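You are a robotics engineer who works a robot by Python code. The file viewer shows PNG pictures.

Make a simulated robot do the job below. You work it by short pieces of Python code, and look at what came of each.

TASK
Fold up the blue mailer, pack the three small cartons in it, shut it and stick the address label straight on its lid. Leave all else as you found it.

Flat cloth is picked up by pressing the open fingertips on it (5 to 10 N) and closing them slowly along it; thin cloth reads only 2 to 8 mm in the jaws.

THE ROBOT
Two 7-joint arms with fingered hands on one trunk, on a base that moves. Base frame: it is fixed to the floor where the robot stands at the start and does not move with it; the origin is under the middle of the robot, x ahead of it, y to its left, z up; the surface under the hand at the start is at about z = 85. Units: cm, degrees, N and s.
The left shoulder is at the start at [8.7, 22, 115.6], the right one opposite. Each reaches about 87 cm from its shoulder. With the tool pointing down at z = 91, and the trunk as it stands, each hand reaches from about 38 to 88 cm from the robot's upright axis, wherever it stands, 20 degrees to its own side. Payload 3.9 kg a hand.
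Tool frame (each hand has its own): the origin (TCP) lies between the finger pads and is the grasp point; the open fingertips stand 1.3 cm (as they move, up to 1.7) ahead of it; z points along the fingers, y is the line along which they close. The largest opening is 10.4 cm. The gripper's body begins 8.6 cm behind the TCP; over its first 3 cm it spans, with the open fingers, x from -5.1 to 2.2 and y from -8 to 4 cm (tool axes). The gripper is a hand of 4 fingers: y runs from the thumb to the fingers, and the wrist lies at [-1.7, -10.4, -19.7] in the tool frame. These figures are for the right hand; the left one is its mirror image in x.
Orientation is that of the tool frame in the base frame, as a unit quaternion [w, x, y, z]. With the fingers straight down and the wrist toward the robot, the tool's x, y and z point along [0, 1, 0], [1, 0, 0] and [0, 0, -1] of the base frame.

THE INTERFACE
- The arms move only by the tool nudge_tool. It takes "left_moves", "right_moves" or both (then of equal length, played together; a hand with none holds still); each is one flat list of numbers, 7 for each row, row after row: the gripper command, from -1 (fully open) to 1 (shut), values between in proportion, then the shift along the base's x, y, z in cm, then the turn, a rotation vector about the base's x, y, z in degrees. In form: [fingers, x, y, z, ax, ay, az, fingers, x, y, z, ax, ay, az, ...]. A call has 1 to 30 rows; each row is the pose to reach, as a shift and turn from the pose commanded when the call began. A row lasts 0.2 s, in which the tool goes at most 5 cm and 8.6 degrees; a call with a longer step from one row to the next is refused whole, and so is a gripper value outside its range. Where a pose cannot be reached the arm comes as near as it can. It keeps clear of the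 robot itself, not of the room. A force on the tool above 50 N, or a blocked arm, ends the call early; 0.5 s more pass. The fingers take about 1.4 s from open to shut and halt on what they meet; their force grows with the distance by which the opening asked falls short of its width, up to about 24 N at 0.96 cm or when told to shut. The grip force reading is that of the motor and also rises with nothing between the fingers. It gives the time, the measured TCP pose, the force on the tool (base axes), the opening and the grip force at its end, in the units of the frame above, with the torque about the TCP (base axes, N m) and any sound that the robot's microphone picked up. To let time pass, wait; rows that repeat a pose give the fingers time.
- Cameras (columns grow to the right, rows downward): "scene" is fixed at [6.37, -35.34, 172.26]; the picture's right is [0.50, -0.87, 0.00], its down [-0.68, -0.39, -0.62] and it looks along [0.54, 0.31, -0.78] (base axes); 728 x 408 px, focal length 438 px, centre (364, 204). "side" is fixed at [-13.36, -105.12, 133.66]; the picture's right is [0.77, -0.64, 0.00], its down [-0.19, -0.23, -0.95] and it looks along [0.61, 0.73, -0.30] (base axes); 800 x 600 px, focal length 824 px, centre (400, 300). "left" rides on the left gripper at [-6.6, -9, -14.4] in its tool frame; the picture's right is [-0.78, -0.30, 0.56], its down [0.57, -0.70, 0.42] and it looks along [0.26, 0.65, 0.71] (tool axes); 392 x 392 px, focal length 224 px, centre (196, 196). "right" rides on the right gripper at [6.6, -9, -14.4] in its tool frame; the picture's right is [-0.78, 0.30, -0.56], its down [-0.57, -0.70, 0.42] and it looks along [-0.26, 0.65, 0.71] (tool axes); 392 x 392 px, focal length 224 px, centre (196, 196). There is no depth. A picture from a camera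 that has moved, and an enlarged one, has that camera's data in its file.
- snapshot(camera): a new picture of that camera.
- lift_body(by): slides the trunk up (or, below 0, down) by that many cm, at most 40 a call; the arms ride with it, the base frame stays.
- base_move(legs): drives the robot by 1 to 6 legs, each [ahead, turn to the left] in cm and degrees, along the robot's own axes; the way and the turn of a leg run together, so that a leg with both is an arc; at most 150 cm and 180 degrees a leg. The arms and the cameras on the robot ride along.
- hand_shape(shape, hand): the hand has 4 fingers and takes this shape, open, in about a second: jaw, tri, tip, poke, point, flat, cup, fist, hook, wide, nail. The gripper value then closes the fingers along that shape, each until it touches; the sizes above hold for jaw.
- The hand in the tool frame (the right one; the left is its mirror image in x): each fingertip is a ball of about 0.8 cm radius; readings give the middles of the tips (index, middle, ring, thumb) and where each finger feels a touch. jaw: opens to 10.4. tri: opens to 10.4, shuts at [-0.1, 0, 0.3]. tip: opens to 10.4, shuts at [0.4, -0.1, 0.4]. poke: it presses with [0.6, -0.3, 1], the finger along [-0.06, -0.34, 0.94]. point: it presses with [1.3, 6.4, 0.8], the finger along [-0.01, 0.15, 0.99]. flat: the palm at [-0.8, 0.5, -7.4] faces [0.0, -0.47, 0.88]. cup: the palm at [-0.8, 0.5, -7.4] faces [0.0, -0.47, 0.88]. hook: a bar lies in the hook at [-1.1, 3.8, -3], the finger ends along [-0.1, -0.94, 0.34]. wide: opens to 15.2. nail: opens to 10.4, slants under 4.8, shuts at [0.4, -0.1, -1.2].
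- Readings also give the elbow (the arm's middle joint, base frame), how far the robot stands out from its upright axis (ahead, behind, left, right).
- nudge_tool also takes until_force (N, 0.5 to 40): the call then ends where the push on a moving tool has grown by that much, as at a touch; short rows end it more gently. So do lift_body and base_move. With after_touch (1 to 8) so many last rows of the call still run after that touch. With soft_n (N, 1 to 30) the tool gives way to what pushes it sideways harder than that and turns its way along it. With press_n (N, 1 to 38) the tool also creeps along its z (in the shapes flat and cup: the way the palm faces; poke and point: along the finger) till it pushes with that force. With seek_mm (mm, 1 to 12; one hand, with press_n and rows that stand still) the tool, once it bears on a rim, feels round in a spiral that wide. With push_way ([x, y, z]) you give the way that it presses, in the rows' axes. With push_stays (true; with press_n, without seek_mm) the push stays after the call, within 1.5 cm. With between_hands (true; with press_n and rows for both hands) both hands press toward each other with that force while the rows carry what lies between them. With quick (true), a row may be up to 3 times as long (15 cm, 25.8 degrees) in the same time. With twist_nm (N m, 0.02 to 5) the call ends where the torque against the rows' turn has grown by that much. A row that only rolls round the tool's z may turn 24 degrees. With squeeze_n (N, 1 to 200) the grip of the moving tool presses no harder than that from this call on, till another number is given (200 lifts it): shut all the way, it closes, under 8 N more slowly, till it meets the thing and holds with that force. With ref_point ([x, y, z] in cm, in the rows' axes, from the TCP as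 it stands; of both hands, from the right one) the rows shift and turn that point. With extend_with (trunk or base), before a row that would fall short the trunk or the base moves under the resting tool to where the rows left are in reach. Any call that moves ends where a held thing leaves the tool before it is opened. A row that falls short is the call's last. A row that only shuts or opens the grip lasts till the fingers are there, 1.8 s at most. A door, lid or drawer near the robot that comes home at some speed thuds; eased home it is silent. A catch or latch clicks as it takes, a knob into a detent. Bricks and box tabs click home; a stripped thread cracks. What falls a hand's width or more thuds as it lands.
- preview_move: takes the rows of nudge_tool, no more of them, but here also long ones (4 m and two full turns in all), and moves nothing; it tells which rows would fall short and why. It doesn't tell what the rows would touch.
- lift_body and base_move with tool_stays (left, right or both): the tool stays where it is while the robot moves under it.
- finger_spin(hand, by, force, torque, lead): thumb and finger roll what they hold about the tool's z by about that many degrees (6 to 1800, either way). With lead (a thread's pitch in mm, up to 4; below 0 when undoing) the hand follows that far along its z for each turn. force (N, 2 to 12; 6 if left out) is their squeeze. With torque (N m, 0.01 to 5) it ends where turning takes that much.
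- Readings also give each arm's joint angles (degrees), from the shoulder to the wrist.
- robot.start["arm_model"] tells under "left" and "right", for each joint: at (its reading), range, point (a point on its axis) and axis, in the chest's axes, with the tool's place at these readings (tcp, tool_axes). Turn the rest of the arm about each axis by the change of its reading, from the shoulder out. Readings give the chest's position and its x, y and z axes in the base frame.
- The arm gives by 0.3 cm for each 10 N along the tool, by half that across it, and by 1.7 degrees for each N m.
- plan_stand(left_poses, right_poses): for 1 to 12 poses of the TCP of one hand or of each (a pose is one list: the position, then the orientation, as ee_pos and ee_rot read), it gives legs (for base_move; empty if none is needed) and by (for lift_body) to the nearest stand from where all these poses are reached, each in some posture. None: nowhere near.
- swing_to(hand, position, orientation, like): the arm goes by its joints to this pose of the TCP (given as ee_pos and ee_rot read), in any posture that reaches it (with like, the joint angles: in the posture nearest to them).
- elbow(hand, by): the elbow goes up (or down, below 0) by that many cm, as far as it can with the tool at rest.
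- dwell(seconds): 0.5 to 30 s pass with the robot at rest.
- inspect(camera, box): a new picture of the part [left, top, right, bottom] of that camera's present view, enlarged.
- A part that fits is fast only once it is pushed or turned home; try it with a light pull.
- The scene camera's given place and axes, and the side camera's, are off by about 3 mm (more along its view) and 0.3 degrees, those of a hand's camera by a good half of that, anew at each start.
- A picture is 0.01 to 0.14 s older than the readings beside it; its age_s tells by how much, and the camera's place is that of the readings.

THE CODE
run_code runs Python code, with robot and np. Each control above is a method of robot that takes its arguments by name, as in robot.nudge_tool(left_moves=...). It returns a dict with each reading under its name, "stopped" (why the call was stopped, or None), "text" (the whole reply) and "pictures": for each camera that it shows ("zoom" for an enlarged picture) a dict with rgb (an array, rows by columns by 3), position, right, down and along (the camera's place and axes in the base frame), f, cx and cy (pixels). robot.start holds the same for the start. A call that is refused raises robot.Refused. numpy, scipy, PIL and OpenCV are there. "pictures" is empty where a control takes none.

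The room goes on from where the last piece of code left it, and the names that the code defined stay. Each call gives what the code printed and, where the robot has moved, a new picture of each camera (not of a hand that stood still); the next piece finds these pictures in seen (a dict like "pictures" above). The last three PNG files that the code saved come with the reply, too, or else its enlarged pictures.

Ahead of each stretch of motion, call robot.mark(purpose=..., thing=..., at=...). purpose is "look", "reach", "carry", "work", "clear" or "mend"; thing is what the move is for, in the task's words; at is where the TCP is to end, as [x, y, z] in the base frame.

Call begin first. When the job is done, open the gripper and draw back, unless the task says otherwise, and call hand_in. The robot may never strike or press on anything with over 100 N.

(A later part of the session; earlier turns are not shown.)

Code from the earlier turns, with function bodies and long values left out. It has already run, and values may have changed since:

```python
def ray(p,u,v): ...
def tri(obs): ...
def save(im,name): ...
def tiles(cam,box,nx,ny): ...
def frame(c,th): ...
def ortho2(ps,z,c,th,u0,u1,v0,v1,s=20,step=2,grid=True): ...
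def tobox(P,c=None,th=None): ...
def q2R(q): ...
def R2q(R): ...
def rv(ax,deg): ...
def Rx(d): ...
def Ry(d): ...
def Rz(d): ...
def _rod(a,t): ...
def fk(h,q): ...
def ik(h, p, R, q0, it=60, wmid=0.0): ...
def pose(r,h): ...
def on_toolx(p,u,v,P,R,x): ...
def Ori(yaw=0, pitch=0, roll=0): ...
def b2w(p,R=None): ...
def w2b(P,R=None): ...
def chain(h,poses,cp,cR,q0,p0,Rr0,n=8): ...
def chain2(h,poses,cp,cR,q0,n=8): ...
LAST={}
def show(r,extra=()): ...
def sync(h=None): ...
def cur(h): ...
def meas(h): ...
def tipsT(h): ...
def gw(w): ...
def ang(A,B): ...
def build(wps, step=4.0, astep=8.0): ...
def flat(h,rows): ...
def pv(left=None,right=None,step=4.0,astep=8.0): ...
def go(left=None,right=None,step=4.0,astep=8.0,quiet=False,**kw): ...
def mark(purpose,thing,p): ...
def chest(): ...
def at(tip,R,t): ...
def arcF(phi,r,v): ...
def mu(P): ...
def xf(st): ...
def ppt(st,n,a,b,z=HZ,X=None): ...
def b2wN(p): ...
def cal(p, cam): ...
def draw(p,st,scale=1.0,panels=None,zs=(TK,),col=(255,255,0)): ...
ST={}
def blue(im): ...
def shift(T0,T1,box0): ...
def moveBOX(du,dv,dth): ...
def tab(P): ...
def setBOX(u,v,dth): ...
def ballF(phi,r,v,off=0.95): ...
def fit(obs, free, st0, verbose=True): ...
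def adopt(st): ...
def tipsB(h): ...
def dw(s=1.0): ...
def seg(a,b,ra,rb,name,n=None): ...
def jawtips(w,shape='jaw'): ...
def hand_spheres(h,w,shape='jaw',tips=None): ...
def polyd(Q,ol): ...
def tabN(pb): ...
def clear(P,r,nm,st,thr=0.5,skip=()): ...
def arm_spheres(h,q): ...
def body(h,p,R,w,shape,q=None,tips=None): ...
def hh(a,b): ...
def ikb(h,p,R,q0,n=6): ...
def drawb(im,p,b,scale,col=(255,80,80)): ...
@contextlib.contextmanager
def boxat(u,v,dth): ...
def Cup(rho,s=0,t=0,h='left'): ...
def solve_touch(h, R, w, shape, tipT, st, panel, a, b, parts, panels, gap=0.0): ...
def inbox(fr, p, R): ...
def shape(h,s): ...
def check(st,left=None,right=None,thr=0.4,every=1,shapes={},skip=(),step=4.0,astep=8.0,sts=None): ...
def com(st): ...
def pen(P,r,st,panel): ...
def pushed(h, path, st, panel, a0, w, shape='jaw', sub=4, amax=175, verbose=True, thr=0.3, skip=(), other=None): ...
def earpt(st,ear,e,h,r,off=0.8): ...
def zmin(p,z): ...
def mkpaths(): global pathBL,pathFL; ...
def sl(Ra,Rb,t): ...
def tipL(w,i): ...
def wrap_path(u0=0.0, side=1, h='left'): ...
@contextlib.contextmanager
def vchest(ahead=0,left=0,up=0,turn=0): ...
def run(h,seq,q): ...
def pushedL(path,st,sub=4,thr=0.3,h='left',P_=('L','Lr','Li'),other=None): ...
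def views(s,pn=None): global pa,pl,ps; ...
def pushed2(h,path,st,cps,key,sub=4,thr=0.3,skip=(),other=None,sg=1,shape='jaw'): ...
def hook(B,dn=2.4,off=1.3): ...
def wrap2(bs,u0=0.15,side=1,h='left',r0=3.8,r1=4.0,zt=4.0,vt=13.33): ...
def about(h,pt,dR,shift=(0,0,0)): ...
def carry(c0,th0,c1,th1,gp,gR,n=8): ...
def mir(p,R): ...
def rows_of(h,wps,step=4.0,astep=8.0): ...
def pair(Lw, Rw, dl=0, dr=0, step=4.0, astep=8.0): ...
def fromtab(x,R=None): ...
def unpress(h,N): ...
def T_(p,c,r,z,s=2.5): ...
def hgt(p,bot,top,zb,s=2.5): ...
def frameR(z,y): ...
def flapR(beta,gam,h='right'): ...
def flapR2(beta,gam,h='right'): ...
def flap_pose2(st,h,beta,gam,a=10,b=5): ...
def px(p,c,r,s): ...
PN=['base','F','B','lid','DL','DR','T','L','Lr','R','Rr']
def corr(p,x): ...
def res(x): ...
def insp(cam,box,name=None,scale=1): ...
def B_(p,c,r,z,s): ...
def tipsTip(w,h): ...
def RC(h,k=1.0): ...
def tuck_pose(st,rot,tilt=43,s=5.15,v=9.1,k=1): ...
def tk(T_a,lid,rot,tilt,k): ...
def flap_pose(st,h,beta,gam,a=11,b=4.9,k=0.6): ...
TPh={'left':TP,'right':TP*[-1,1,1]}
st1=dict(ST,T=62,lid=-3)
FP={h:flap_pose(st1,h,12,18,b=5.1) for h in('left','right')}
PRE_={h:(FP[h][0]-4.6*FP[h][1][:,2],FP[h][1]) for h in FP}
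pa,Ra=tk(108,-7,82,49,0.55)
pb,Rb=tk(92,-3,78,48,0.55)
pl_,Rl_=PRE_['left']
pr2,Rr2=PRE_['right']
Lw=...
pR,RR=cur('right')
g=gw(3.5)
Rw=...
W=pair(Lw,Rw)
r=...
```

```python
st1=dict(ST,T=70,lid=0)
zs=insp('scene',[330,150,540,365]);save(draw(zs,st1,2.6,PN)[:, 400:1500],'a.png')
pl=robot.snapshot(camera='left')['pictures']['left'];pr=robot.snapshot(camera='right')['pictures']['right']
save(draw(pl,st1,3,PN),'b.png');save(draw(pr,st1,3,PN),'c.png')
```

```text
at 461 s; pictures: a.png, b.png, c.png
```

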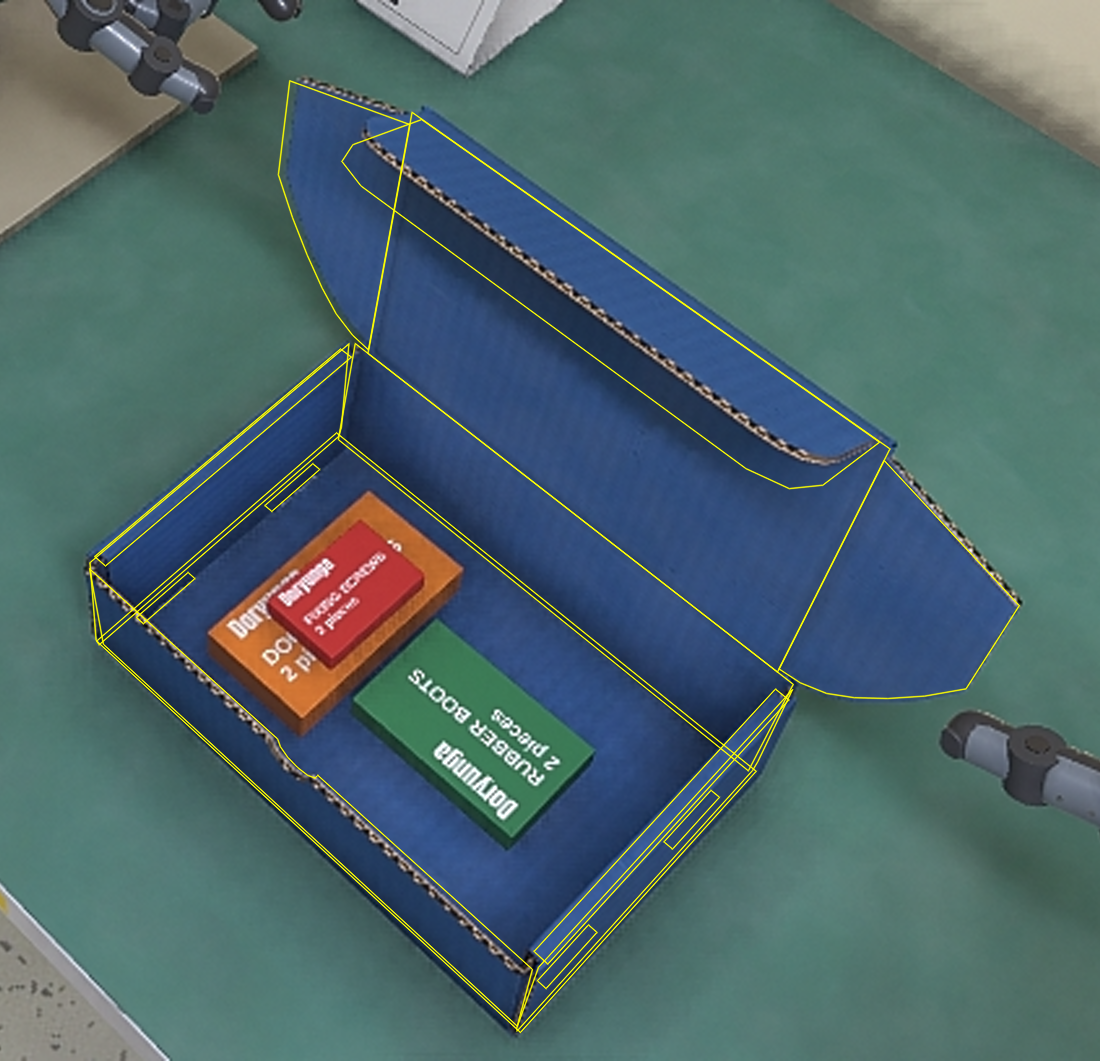

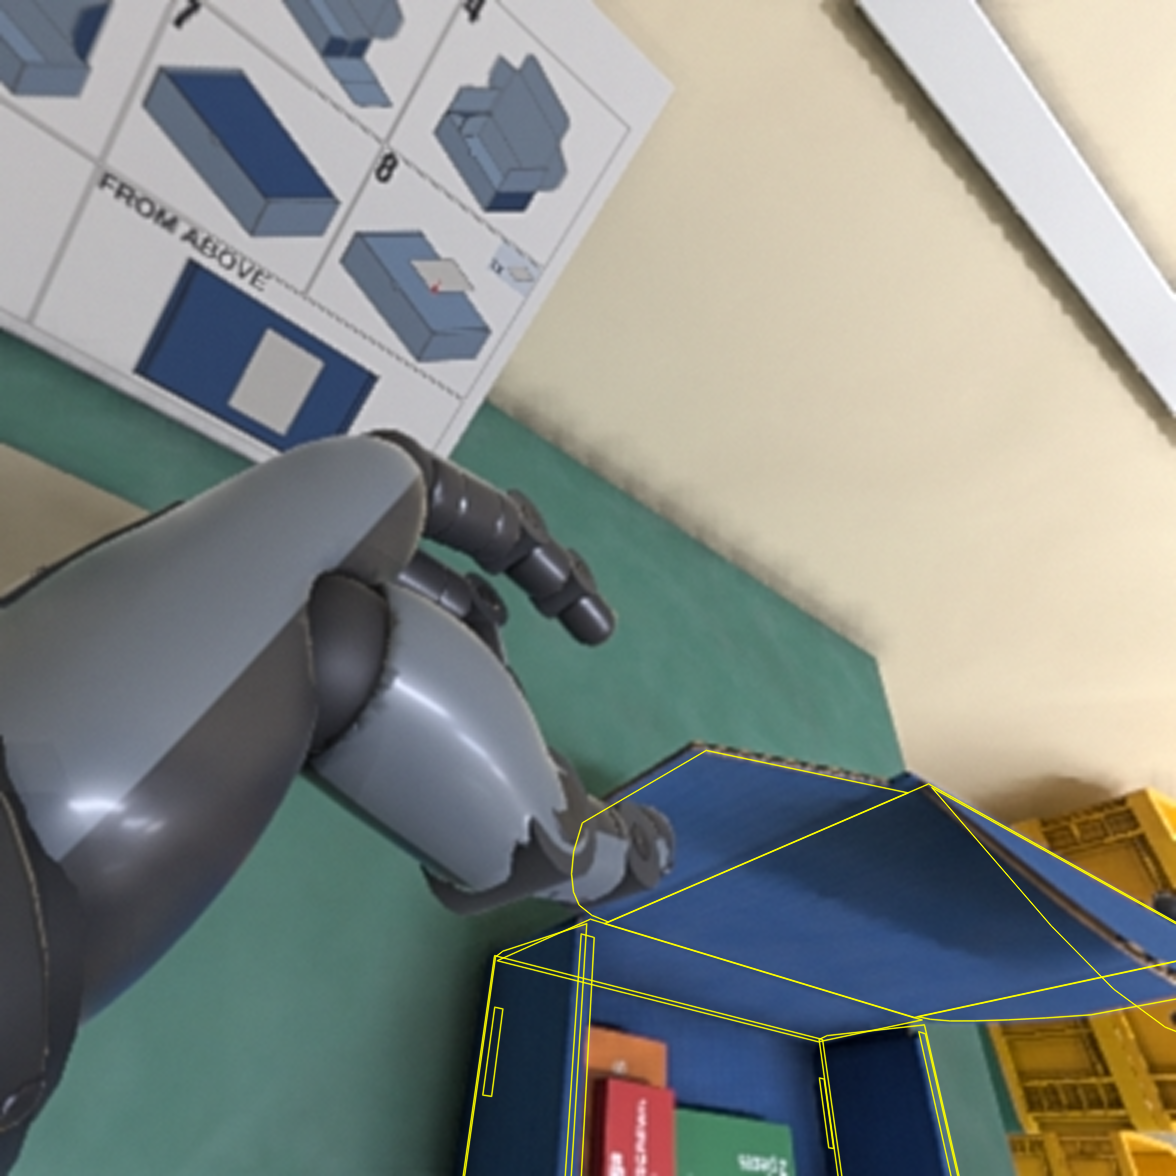

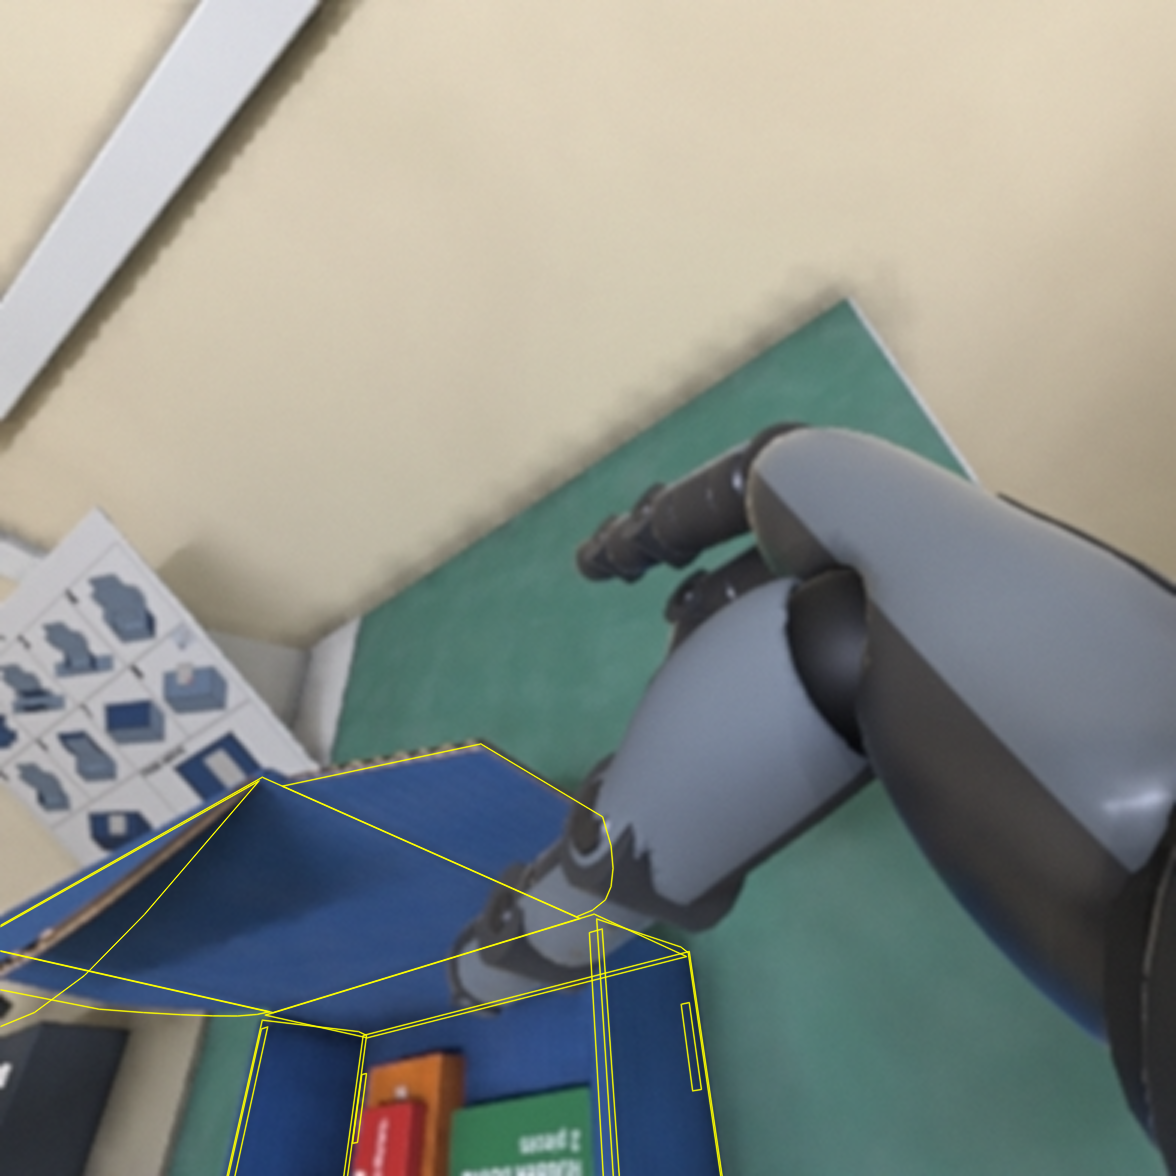

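```python
obs=[(zs,2.6,697,80,'DL',27.95,17.7,0.3),(zs,2.6,1420,602,'DR',27.95,-17.7,0.3),(zs,2.6,927,971,'F',-15.3,-12.08,0.15),(zs,2.6,490,570,'F',-15.3,12.08,0.15),(zs,2.6,914,1034,'base',-8.05,-12.5,0.05),(zs,2.6,1183,447,'T',37.55,-8.8,0.15),(zs,2.6,784,154,'T',37.55,8.8,0.15),(pl,3,695,746,'DL',27.95,17.7,0.15),(pr,3,481,744,'DR',27.95,-17.7,0.15),(pl,3,905,773,'lid',30.85,11.3,0.0),(pr,3,272,772,'lid',30.85,-11.3,0.0)]
st=fit(obs,['du','dv','dth','lid','T'],st1);adopt(st)
FP={h:flap_pose(ST,h,12,18,b=5.0) for h in('left','right')}
W={h:[(FP[h][0]-1.6*FP[h][1][:,2],FP[h][1],gw(4.5),4),(*FP[h],gw(2.2),2),(*FP[h],1.0,1),(*FP[h],1.0,2)] for h in FP}
r=go(**W,squeeze_n=20)
for h in FP: print(h,((tipsB(h)[0]+tipsB(h)[3])/2).round(2),ppt(ST,'DL' if h=='left' else 'DR',26.35,(16.3 if h=='left' else -16.3)).round(2))
```

```text
{'du': 0.02, 'dv': 0.0, 'dth': -0.45, 'lid': -0.3, 'T': 59.65} res [0.11 0.21 0.05 0.11 0.27 0.64 0.19 0.39 0.13 0.61 0.21]
box in table frame [-2.19  4.31] -0.2 robot in box frame [-58.1  -1.5  29.8]
t 466.7 stopped: None
left p [ 9.29 16.7  18.26] F [-0.3 -2.9  1. ] w 0.01 g 19.8 q [ 32  64 -26 106  77 -34  84]
    tips [[10.1, 16.31, 18.65], [7.58, 22.1, 19.01], [6.58, 23.09, 17.62], [8.75, 16.32, 18.27]]
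right p [  9.06 -16.66  18.5 ] F [0.  1.8 0.6] w 0.0 g 19.6 q [ 24  42 -10 109  61 -51  81]
    tips [[9.74, -16.21, 18.91], [7.42, -21.94, 19.19], [6.37, -23.03, 17.85], [8.29, -16.12, 18.45]]
  > left_mean force : [-1.88, -2.25, 0.63]
  > left_touch : [[-0.61, 0.13, 0.24], None, None, [-0.06, -0.05, 0.42]]
  > right_mean force : [0.58, 2.25, 0.67]
  > right_touch : [[0.65, -0.11, 0.25], None, None, [-0.06, -0.25, 0.4]]
  > left joints allow a turn about the tool's z of : [20.0, -130.0]
  > right joints allow a turn about the tool's z of : [140.0, -140.0]
left [ 9.42 16.32 18.46] [ 9.3 16.3 18.5]
right [  9.02 -16.16  18.68] [  9.3 -16.3  18.5]
at 467 s; pictures: scene, right, left, side
```

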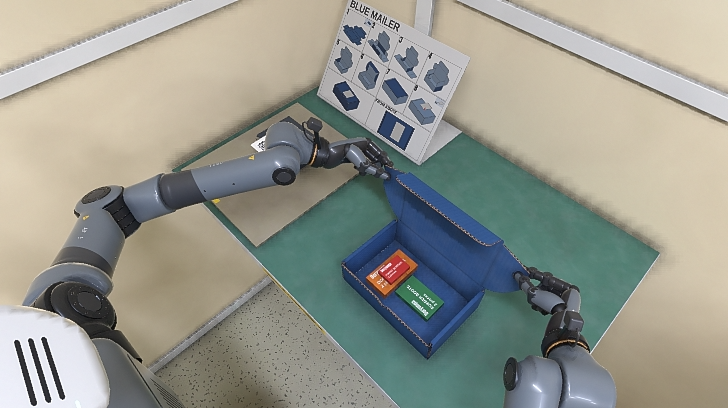

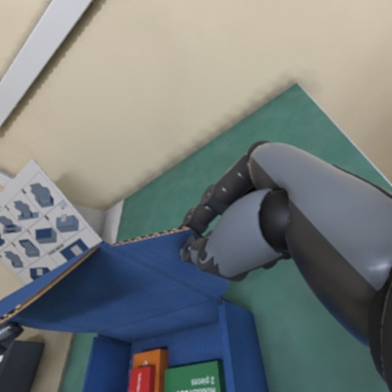

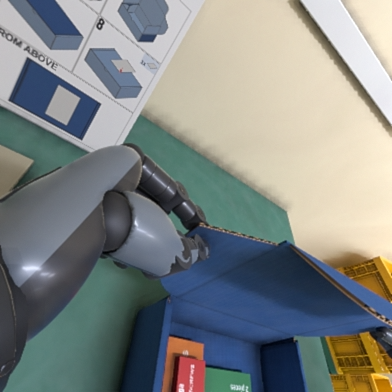

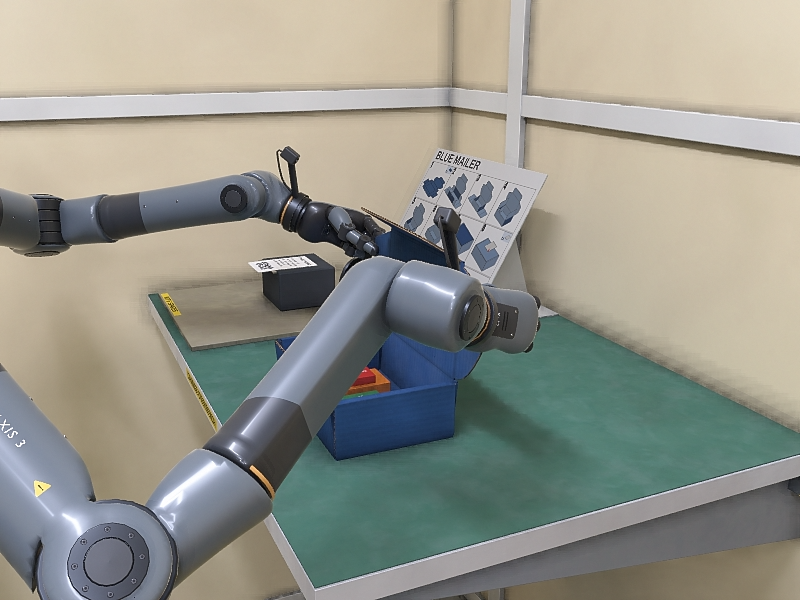

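```python
def flaps(seq,th=None,n=2,g=1.0,gam=18):
    W={'left':[],'right':[]}
    for e in seq:
        ph,be=e[:2];t=e[2] if len(e)>2 else ST['lid']
        for h in W: W[h].append((*flap_pose(dict(ST,DL=ph,DR=ph,lid=t),h,be,gam,b=5.0),g,n))
    return W
W=flaps([(8,26),(18,38),(30,46),(42,52),(55,55),(70,57),(82,58),(94,59)])
r=pv(**W)
W={h:W[h][:5] for h in W}
mark('work','lid flaps of the blue mailer',flaps([(94,59)])['right'][0][0])
r=go(**W,until_force=20)
```

```text
16 rows: every row is in reach
t 469.3 stopped: None
left p [ 4.84 15.04 18.65] F [-0.3  5.5  0. ] w 0.01 g 20.1 q [ 21  40 -30 125  -6 -73 146]
    tips [[5.72, 15.42, 19.02], [-0.28, 17.97, 19.43], [-1.65, 18.12, 18.01], [4.81, 14.57, 18.68]]
right p [  4.63 -14.81  18.65] F [-0.5 -5.7  1.7] w 0.0 g 20.1 q [ 17  20 -25 123 -16 -75 131]
    tips [[5.44, -14.94, 19.06], [-0.29, -17.7, 19.53], [-1.77, -17.97, 17.97], [4.43, -14.15, 18.61]]
  > left_touch : [[-0.56, 0.3, 0.2], None, None, [-0.05, 0.07, 0.29]]
  > right_touch : [[0.62, -0.01, 0.4], None, None, [0.08, -0.11, 0.35]]
  > left joints allow a turn about the tool's z of : [70.0, -80.0]
  > right joints allow a turn about the tool's z of : [80.0, -70.0]
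at 469 s; pictures: scene, right, left, side
```

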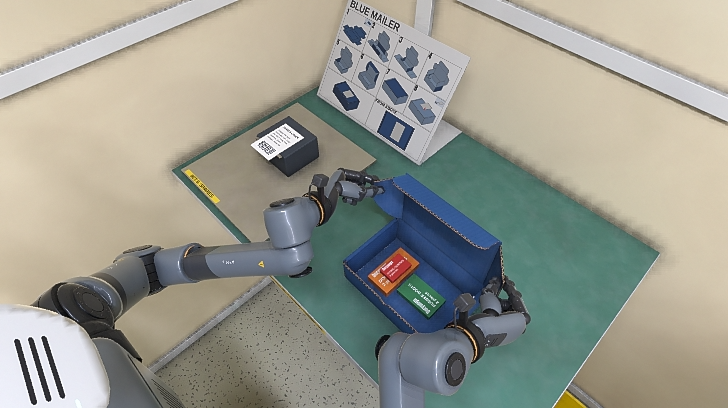

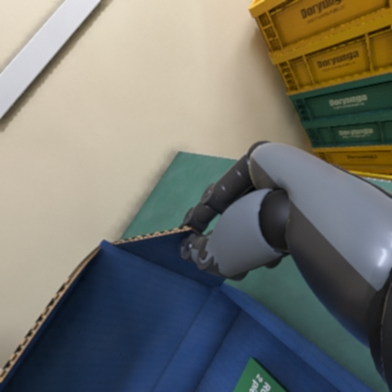

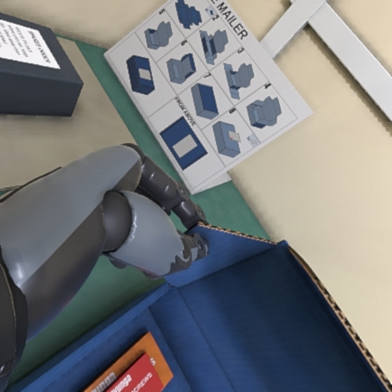

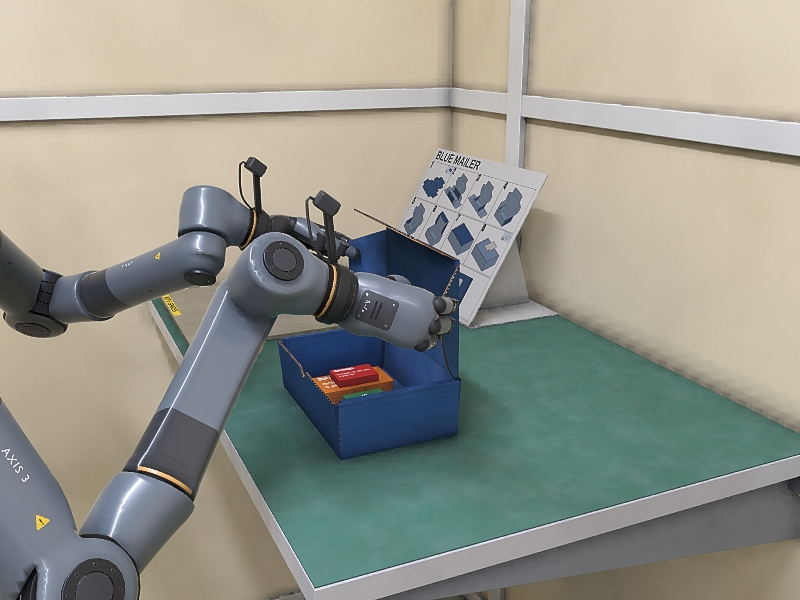

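```python
W=flaps([(70,57),(82,58),(95,59)])
r=go(**W,until_force=20)
zs=insp('scene',[330,150,540,365]);st1=dict(ST,DL=95,DR=95,lid=2,du=0.5)
save(draw(zs,st1,2.6,PN)[:, 400:1500],'a.png')
pl=robot.snapshot(camera='left')['pictures']['left'];pr=robot.snapshot(camera='right')['pictures']['right']
save(draw(pl,st1,3,PN),'b.png');save(draw(pr,st1,3,PN),'c.png')
```

```text
t 471.2 stopped: None
left p [ 4.02 11.91 18.54] F [-0.2  8.7 -1.1] w 0.0 g 19.5 q [ 25  35 -36 124 -13 -82 150]
    tips [[4.89, 12.25, 18.93], [-1.31, 14.43, 19.34], [-2.7, 14.47, 17.93], [4.03, 11.13, 18.78]]
right p [  3.64 -11.8   18.77] F [ 0.2 -9.5  1.3] w 0.0 g 20.0 q [ 20  16 -31 121 -25 -82 136]
    tips [[4.52, -12.06, 19.14], [-1.51, -14.24, 19.67], [-3.01, -14.38, 18.11], [3.62, -10.83, 19.03]]
  > left_touch : [[-0.68, 0.13, 0.49], None, None, [-0.17, -0.52, -0.65]]
  > right_touch : [[0.68, 0.12, 0.66], None, None, [0.08, -0.59, -0.4]]
  > left joints allow a turn about the tool's z of : [110.0, -80.0]
  > right joints allow a turn about the tool's z of : [60.0, -240.0]
at 471 s; pictures: scene, right, left, side, a.png, b.png, c.png
```

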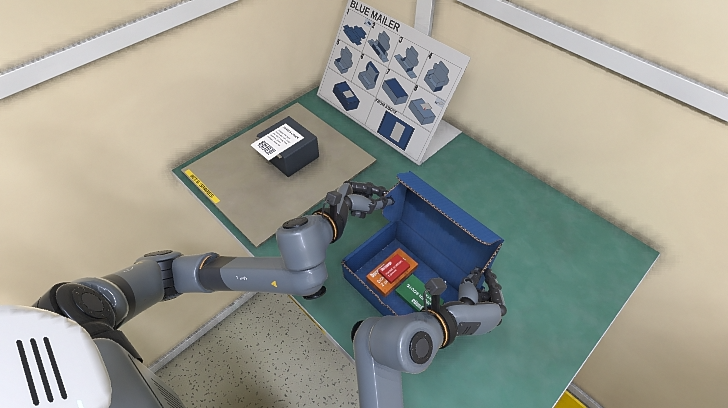

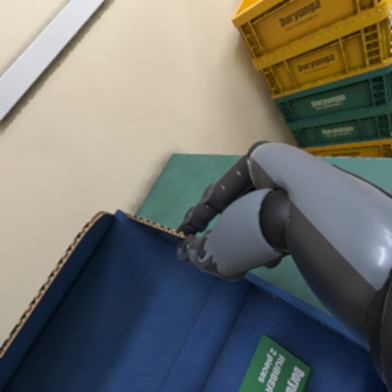

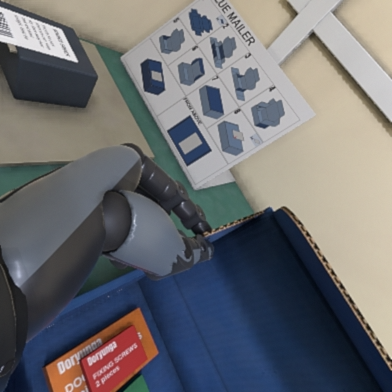

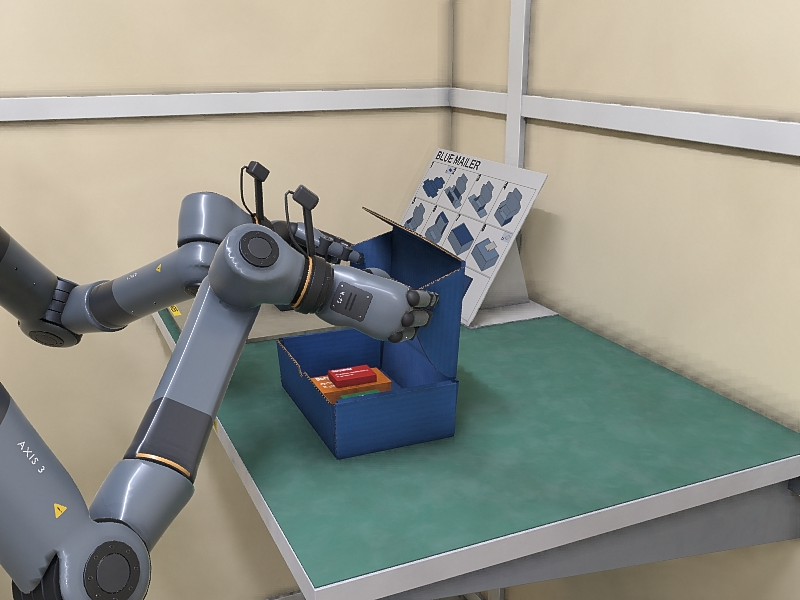

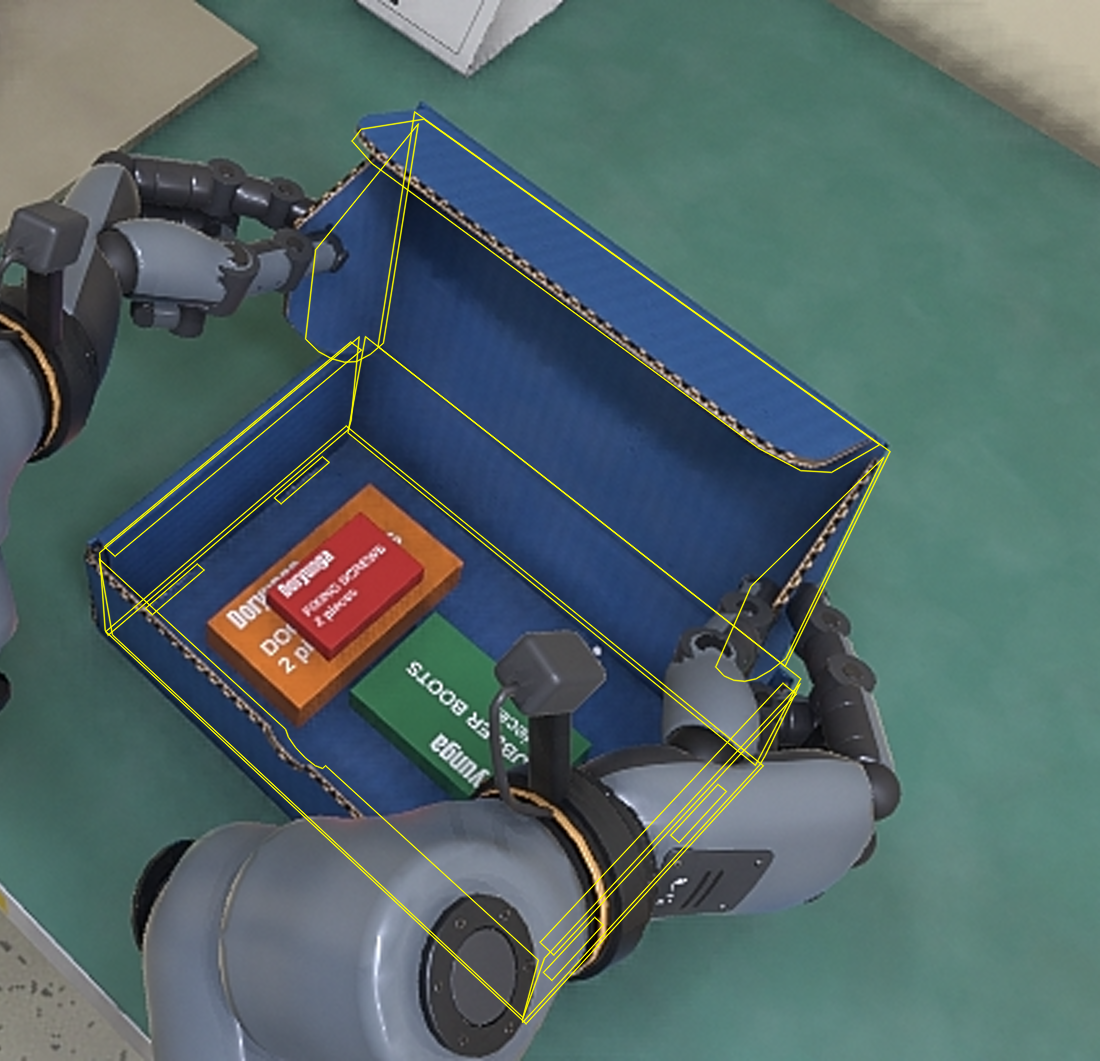

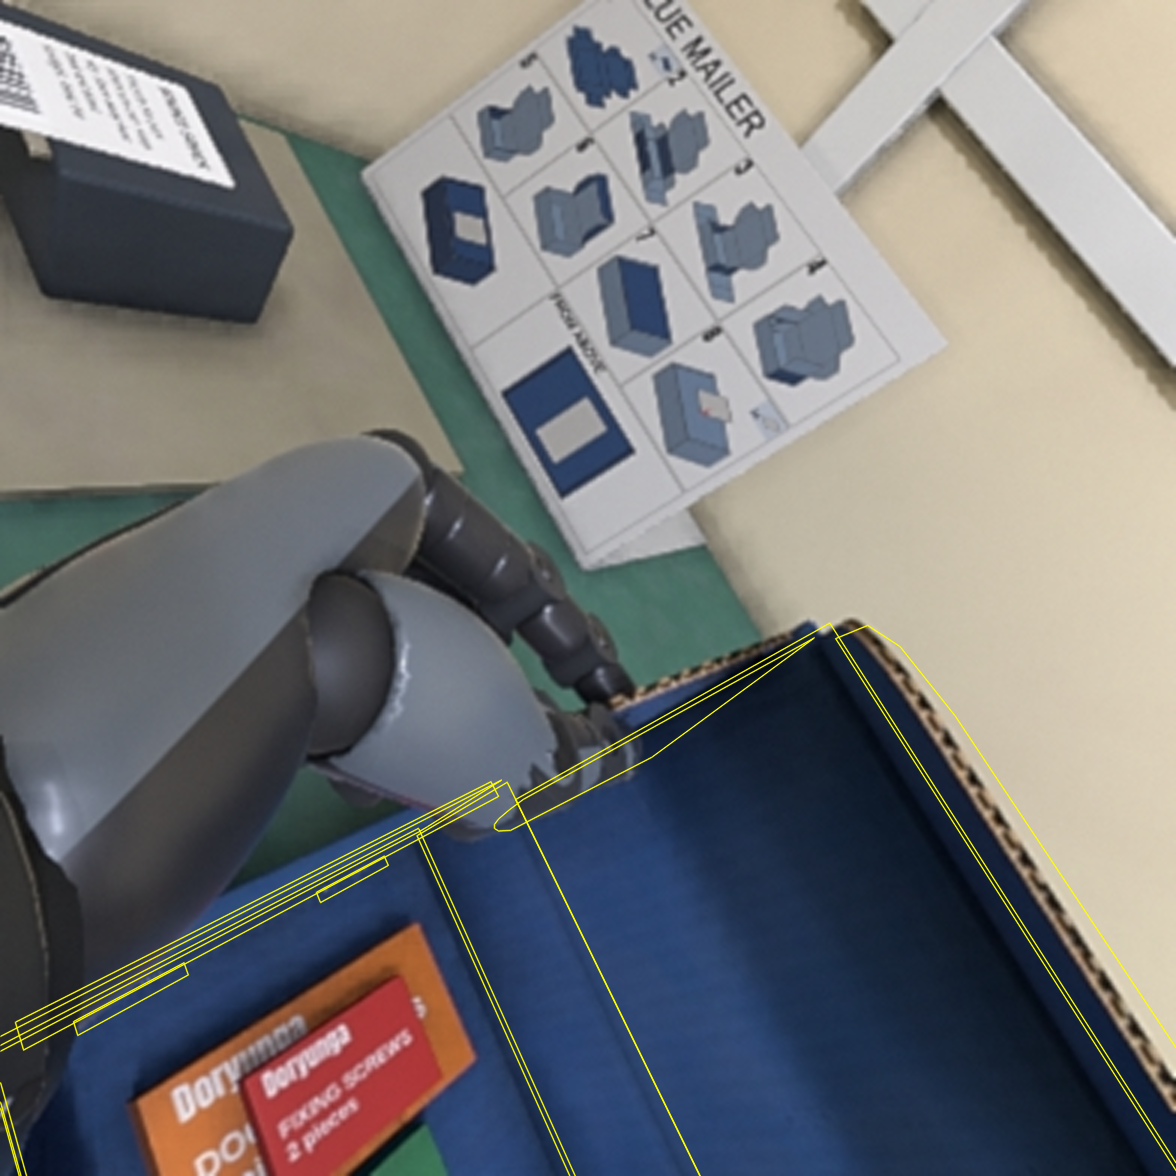

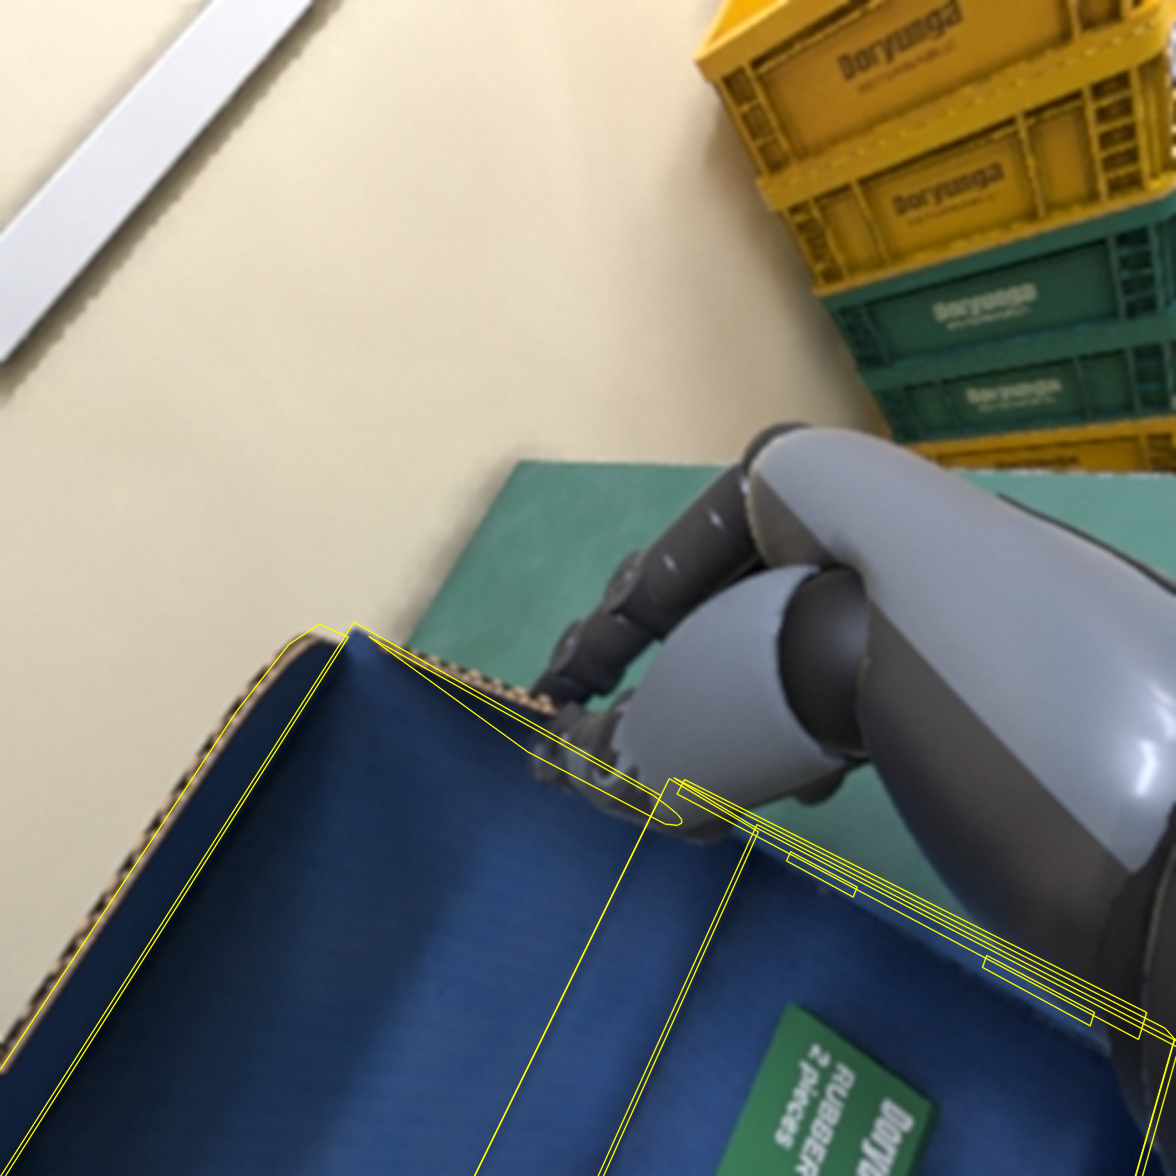

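```python
zd=insp('side',[265,200,505,470]);save(draw(zd,st1,1.7,PN),'a.png')
z1=insp('scene',[360,175,410,225],'b.png',1.6);z2=insp('scene',[465,255,515,305],'c.png',1.6)
```

```text
at 471 s; pictures: a.png, b.png, c.png
```

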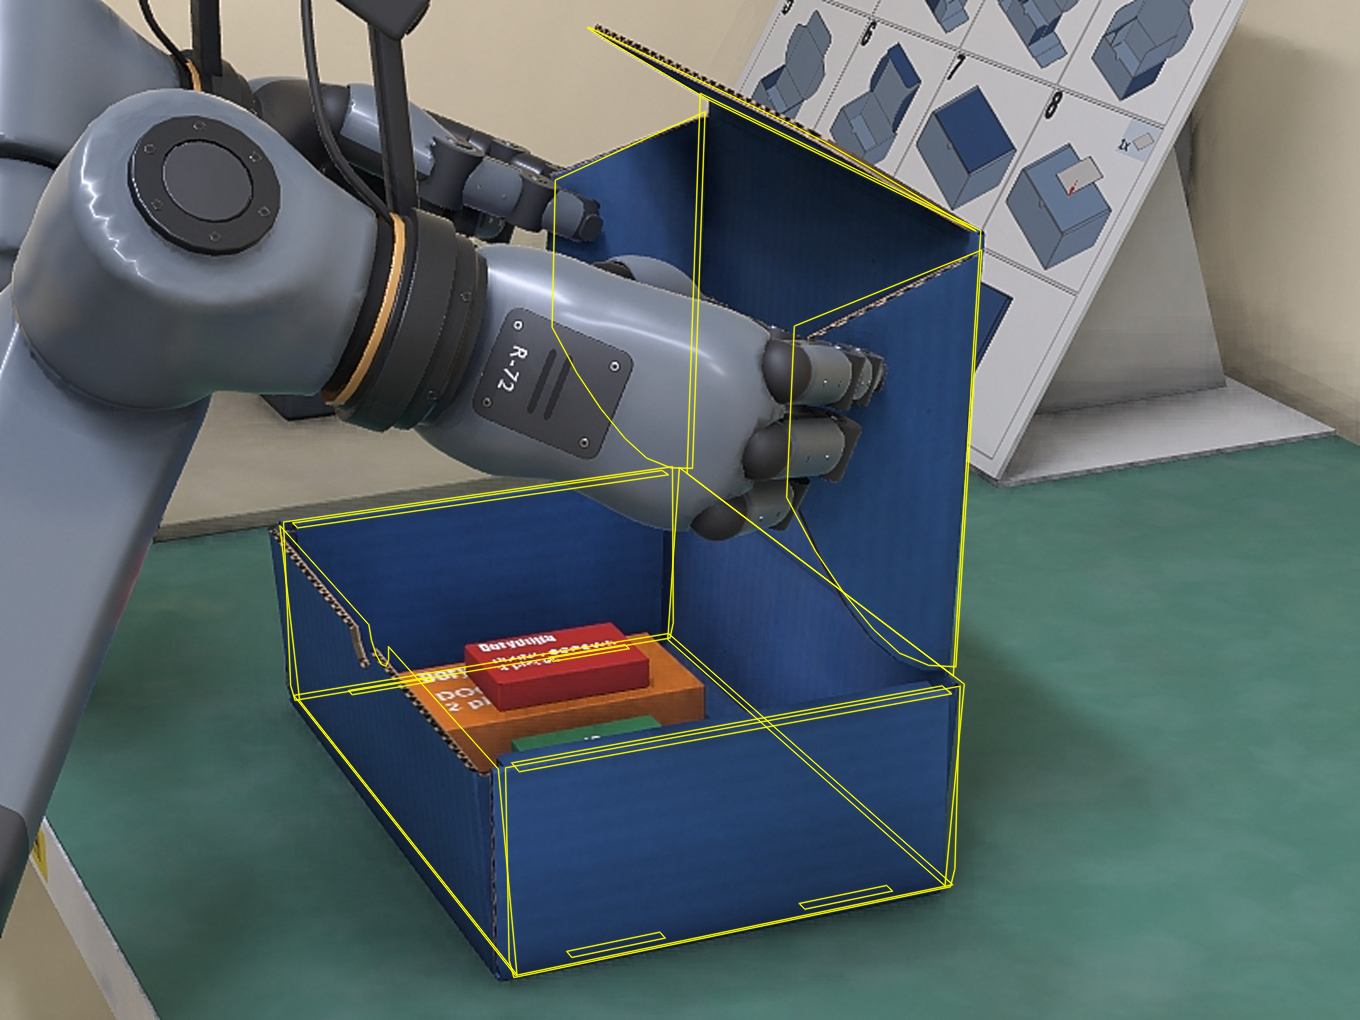

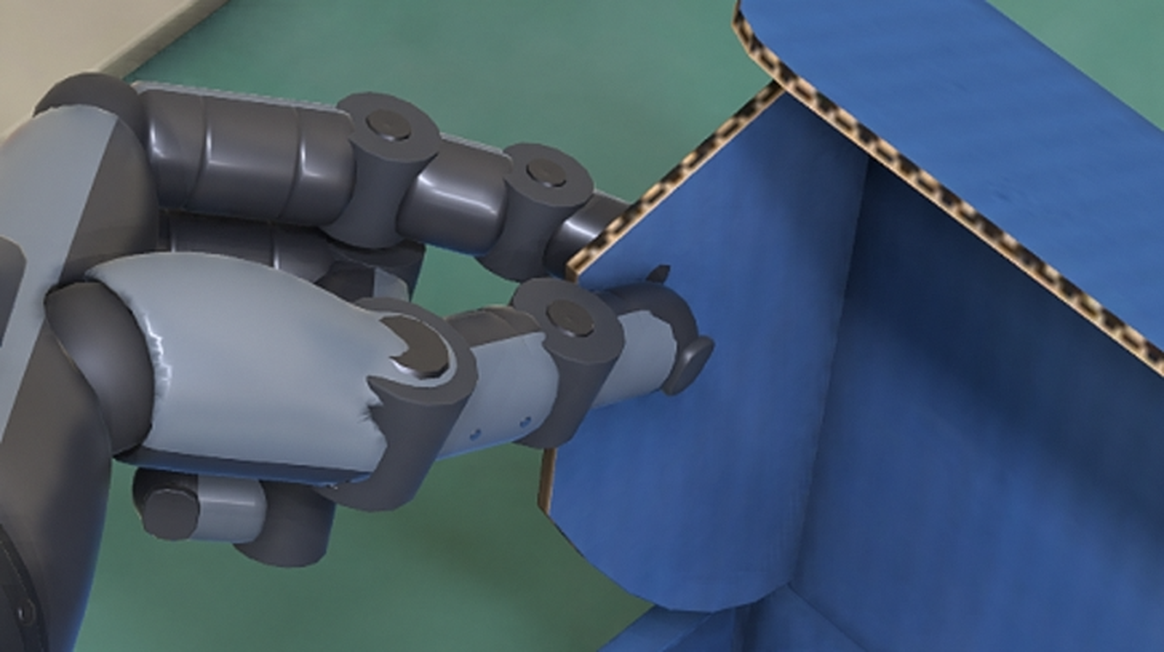

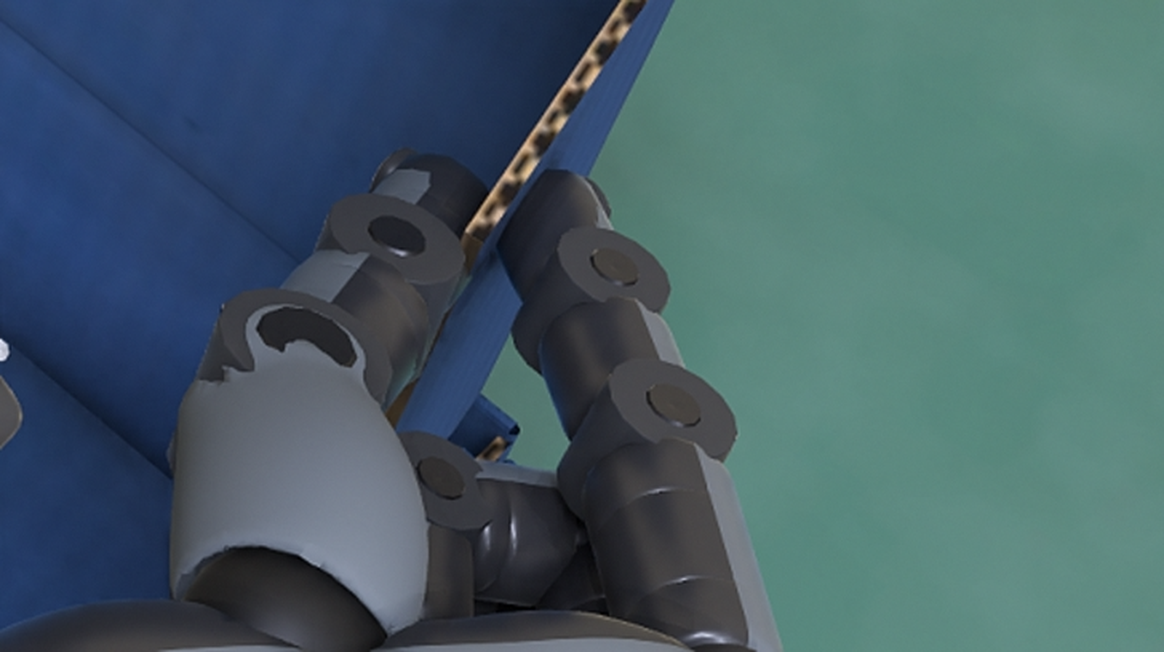

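```python
obs=[(zs,2.6,698,222,'DL',27.95,17.7,0.15),(z1,1.6,572,271,'DL',27.95,17.7,0.15),(z1,1.6,545,510,'DL',22.15,17.7,0.15),(z2,1.6,474,238,'DR',27.95,-17.7,0.15),(zs,2.6,488,556,'F',-15.3,12.08,0.15),(zs,2.6,1286,446,'lid',30.85,-11.3,0.0),(zs,2.6,820,104,'lid',30.85,11.3,0.0),(pl,3,612,703,'DL',27.95,17.7,0.15),(pr,3,553,709,'DR',27.95,-17.7,0.15),(zd,1.7,504,979,'base',-8.05,-12.5,0.05),(zd,1.7,946,887,'base',8.05,-12.5,0.05),(zd,1.7,273,529,'F',-15.3,12.08,0.0),(zd,1.7,482,772,'F',-15.3,-12.08,0.0),(zd,1.7,984,231,'lid',30.85,-11.3,0.0)]
st=fit(obs,['du','dv','dth','lid','DL','DR'],st1);adopt(st)
def onflap(h):
    R,t=xf(ST)['DL' if h=='left' else 'DR'];Q=(tipsB(h)[[0,3]]-t)@R;return np.c_[Q[:,0]-15.35,abs(Q[:,1])-11.3,Q[:,2]-0.15].round(2)
for h in('left','right'): print(h,onflap(h).tolist(),cur(h)[0].round(2),meas(h)[0].round(2),round(ang(cur(h)[1],meas(h)[1]),1))
bs={h:body(h,*meas(h),0.3,'tip',np.array(LAST[h+'_joint angles']),tipsT(h)) for h in('left','right')};print(hh(bs['left'],bs['right']))
for d,db in((1.0,0),(1.0,2),(1.0,4)):
    W={}
    for h,sg in(('left',1),('right',-1)):
        pm=(tipsB(h)[0]+tipsB(h)[3])/2;W[h]=[(*about(h,pm,Rz(sg*db),(0,-sg*d,0)),1.0,3)]
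    r=pv(**W)
```

```text
{'du': 0.43, 'dv': 0.31, 'dth': -0.71, 'lid': 1.45, 'DL': 86.36, 'DR': 83.43} res [0.27 0.11 0.1  0.01 0.17 0.13 0.04 0.4  0.02 0.06 0.17 0.22 0.19 0.07]
box in table frame [-1.76  4.62] -0.9 robot in box frame [-58.5  -2.5  29.7]
left [[11.2, 4.71, -0.4], [11.01, 5.48, 0.78]] [ 3.53 11.01 18.56] [ 3.44 11.65 18.54] 1.4
right [[11.4, 4.84, -0.46], [11.26, 5.6, 0.85]] [  3.81 -11.54  18.56] [  3.36 -12.07  18.77] 1.3
(6.9, 'fore', 'fore')
3 rows: every row is in reach
3 rows: every row is in reach
3 rows: every row is in reach
at 471 s; pictures: scene, side
```

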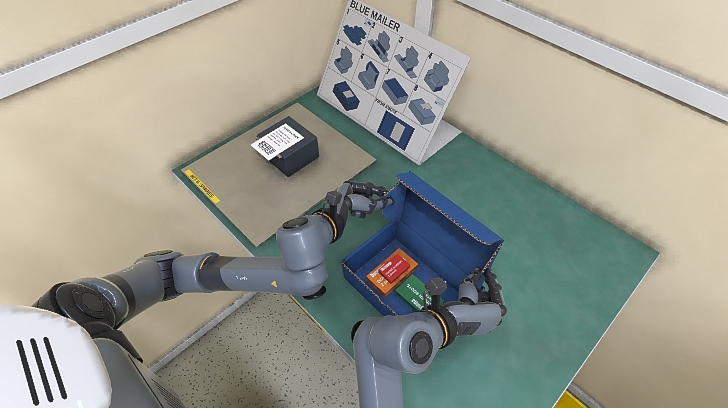

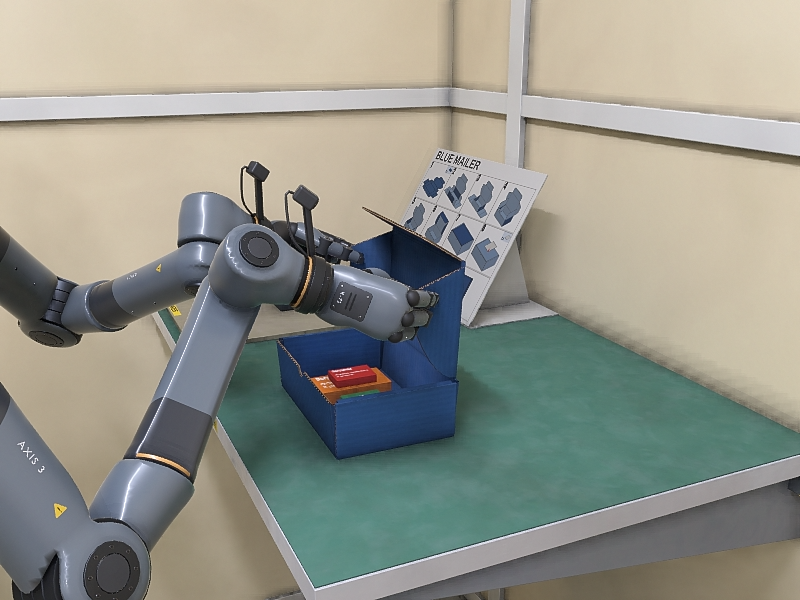

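```python
W={}
for h,sg,d in(('left',1,0.65),('right',-1,0.9)):
    pm=(tipsB(h)[0]+tipsB(h)[3])/2;W[h]=[(*about(h,pm,Rz(sg*2),(0,-sg*d,0)),1.0,3)]
r=go(**W,squeeze_n=13)
st1=dict(ST,DL=95,DR=95)
zs=insp('scene',[330,150,540,365]);save(draw(zs,st1,2.6,PN)[:, 400:1500],'a.png')
pl=robot.snapshot(camera='left')['pictures']['left'];pr=robot.snapshot(camera='right')['pictures']['right']
save(np.hstack([draw(pl,st1,3,PN)[500:1100,300:1100],draw(pr,st1,3,PN)[500:1100,100:900]]),'b.png')
zd=insp('side',[265,200,505,470]);save(draw(zd,st1,1.7,PN),'c.png')
```

```text
t 472.4 stopped: None
left p [ 3.43 10.86 18.63] F [-0.6  9.1  0.2] w 0.04 g 13.4 q [ 26  33 -38 122 -15 -85 151]
    tips [[4.35, 11.42, 18.92], [-2.02, 13.11, 19.41], [-3.4, 13.09, 17.99], [3.43, 9.84, 18.8]]
right p [  3.46 -11.19  18.72] F [-0.7 -8.6  1.1] w 0.0 g 13.4 q [ 21  14 -33 119 -28 -84 138]
    tips [[4.33, -11.48, 19.09], [-1.77, -13.49, 19.59], [-3.26, -13.6, 18.03], [3.47, -10.18, 18.87]]
  > left_touch : [[-0.69, 0.29, 0.56], None, None, [-0.16, -0.73, -0.66]]
  > right_touch : [[0.62, 0.22, 0.72], None, None, [0.24, -0.84, -0.64]]
  > left joints allow a turn about the tool's z of : [240.0, -80.0]
  > right joints allow a turn about the tool's z of : [50.0, -250.0]
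at 472 s; pictures: scene, right, left, side, a.png, b.png, c.png
```

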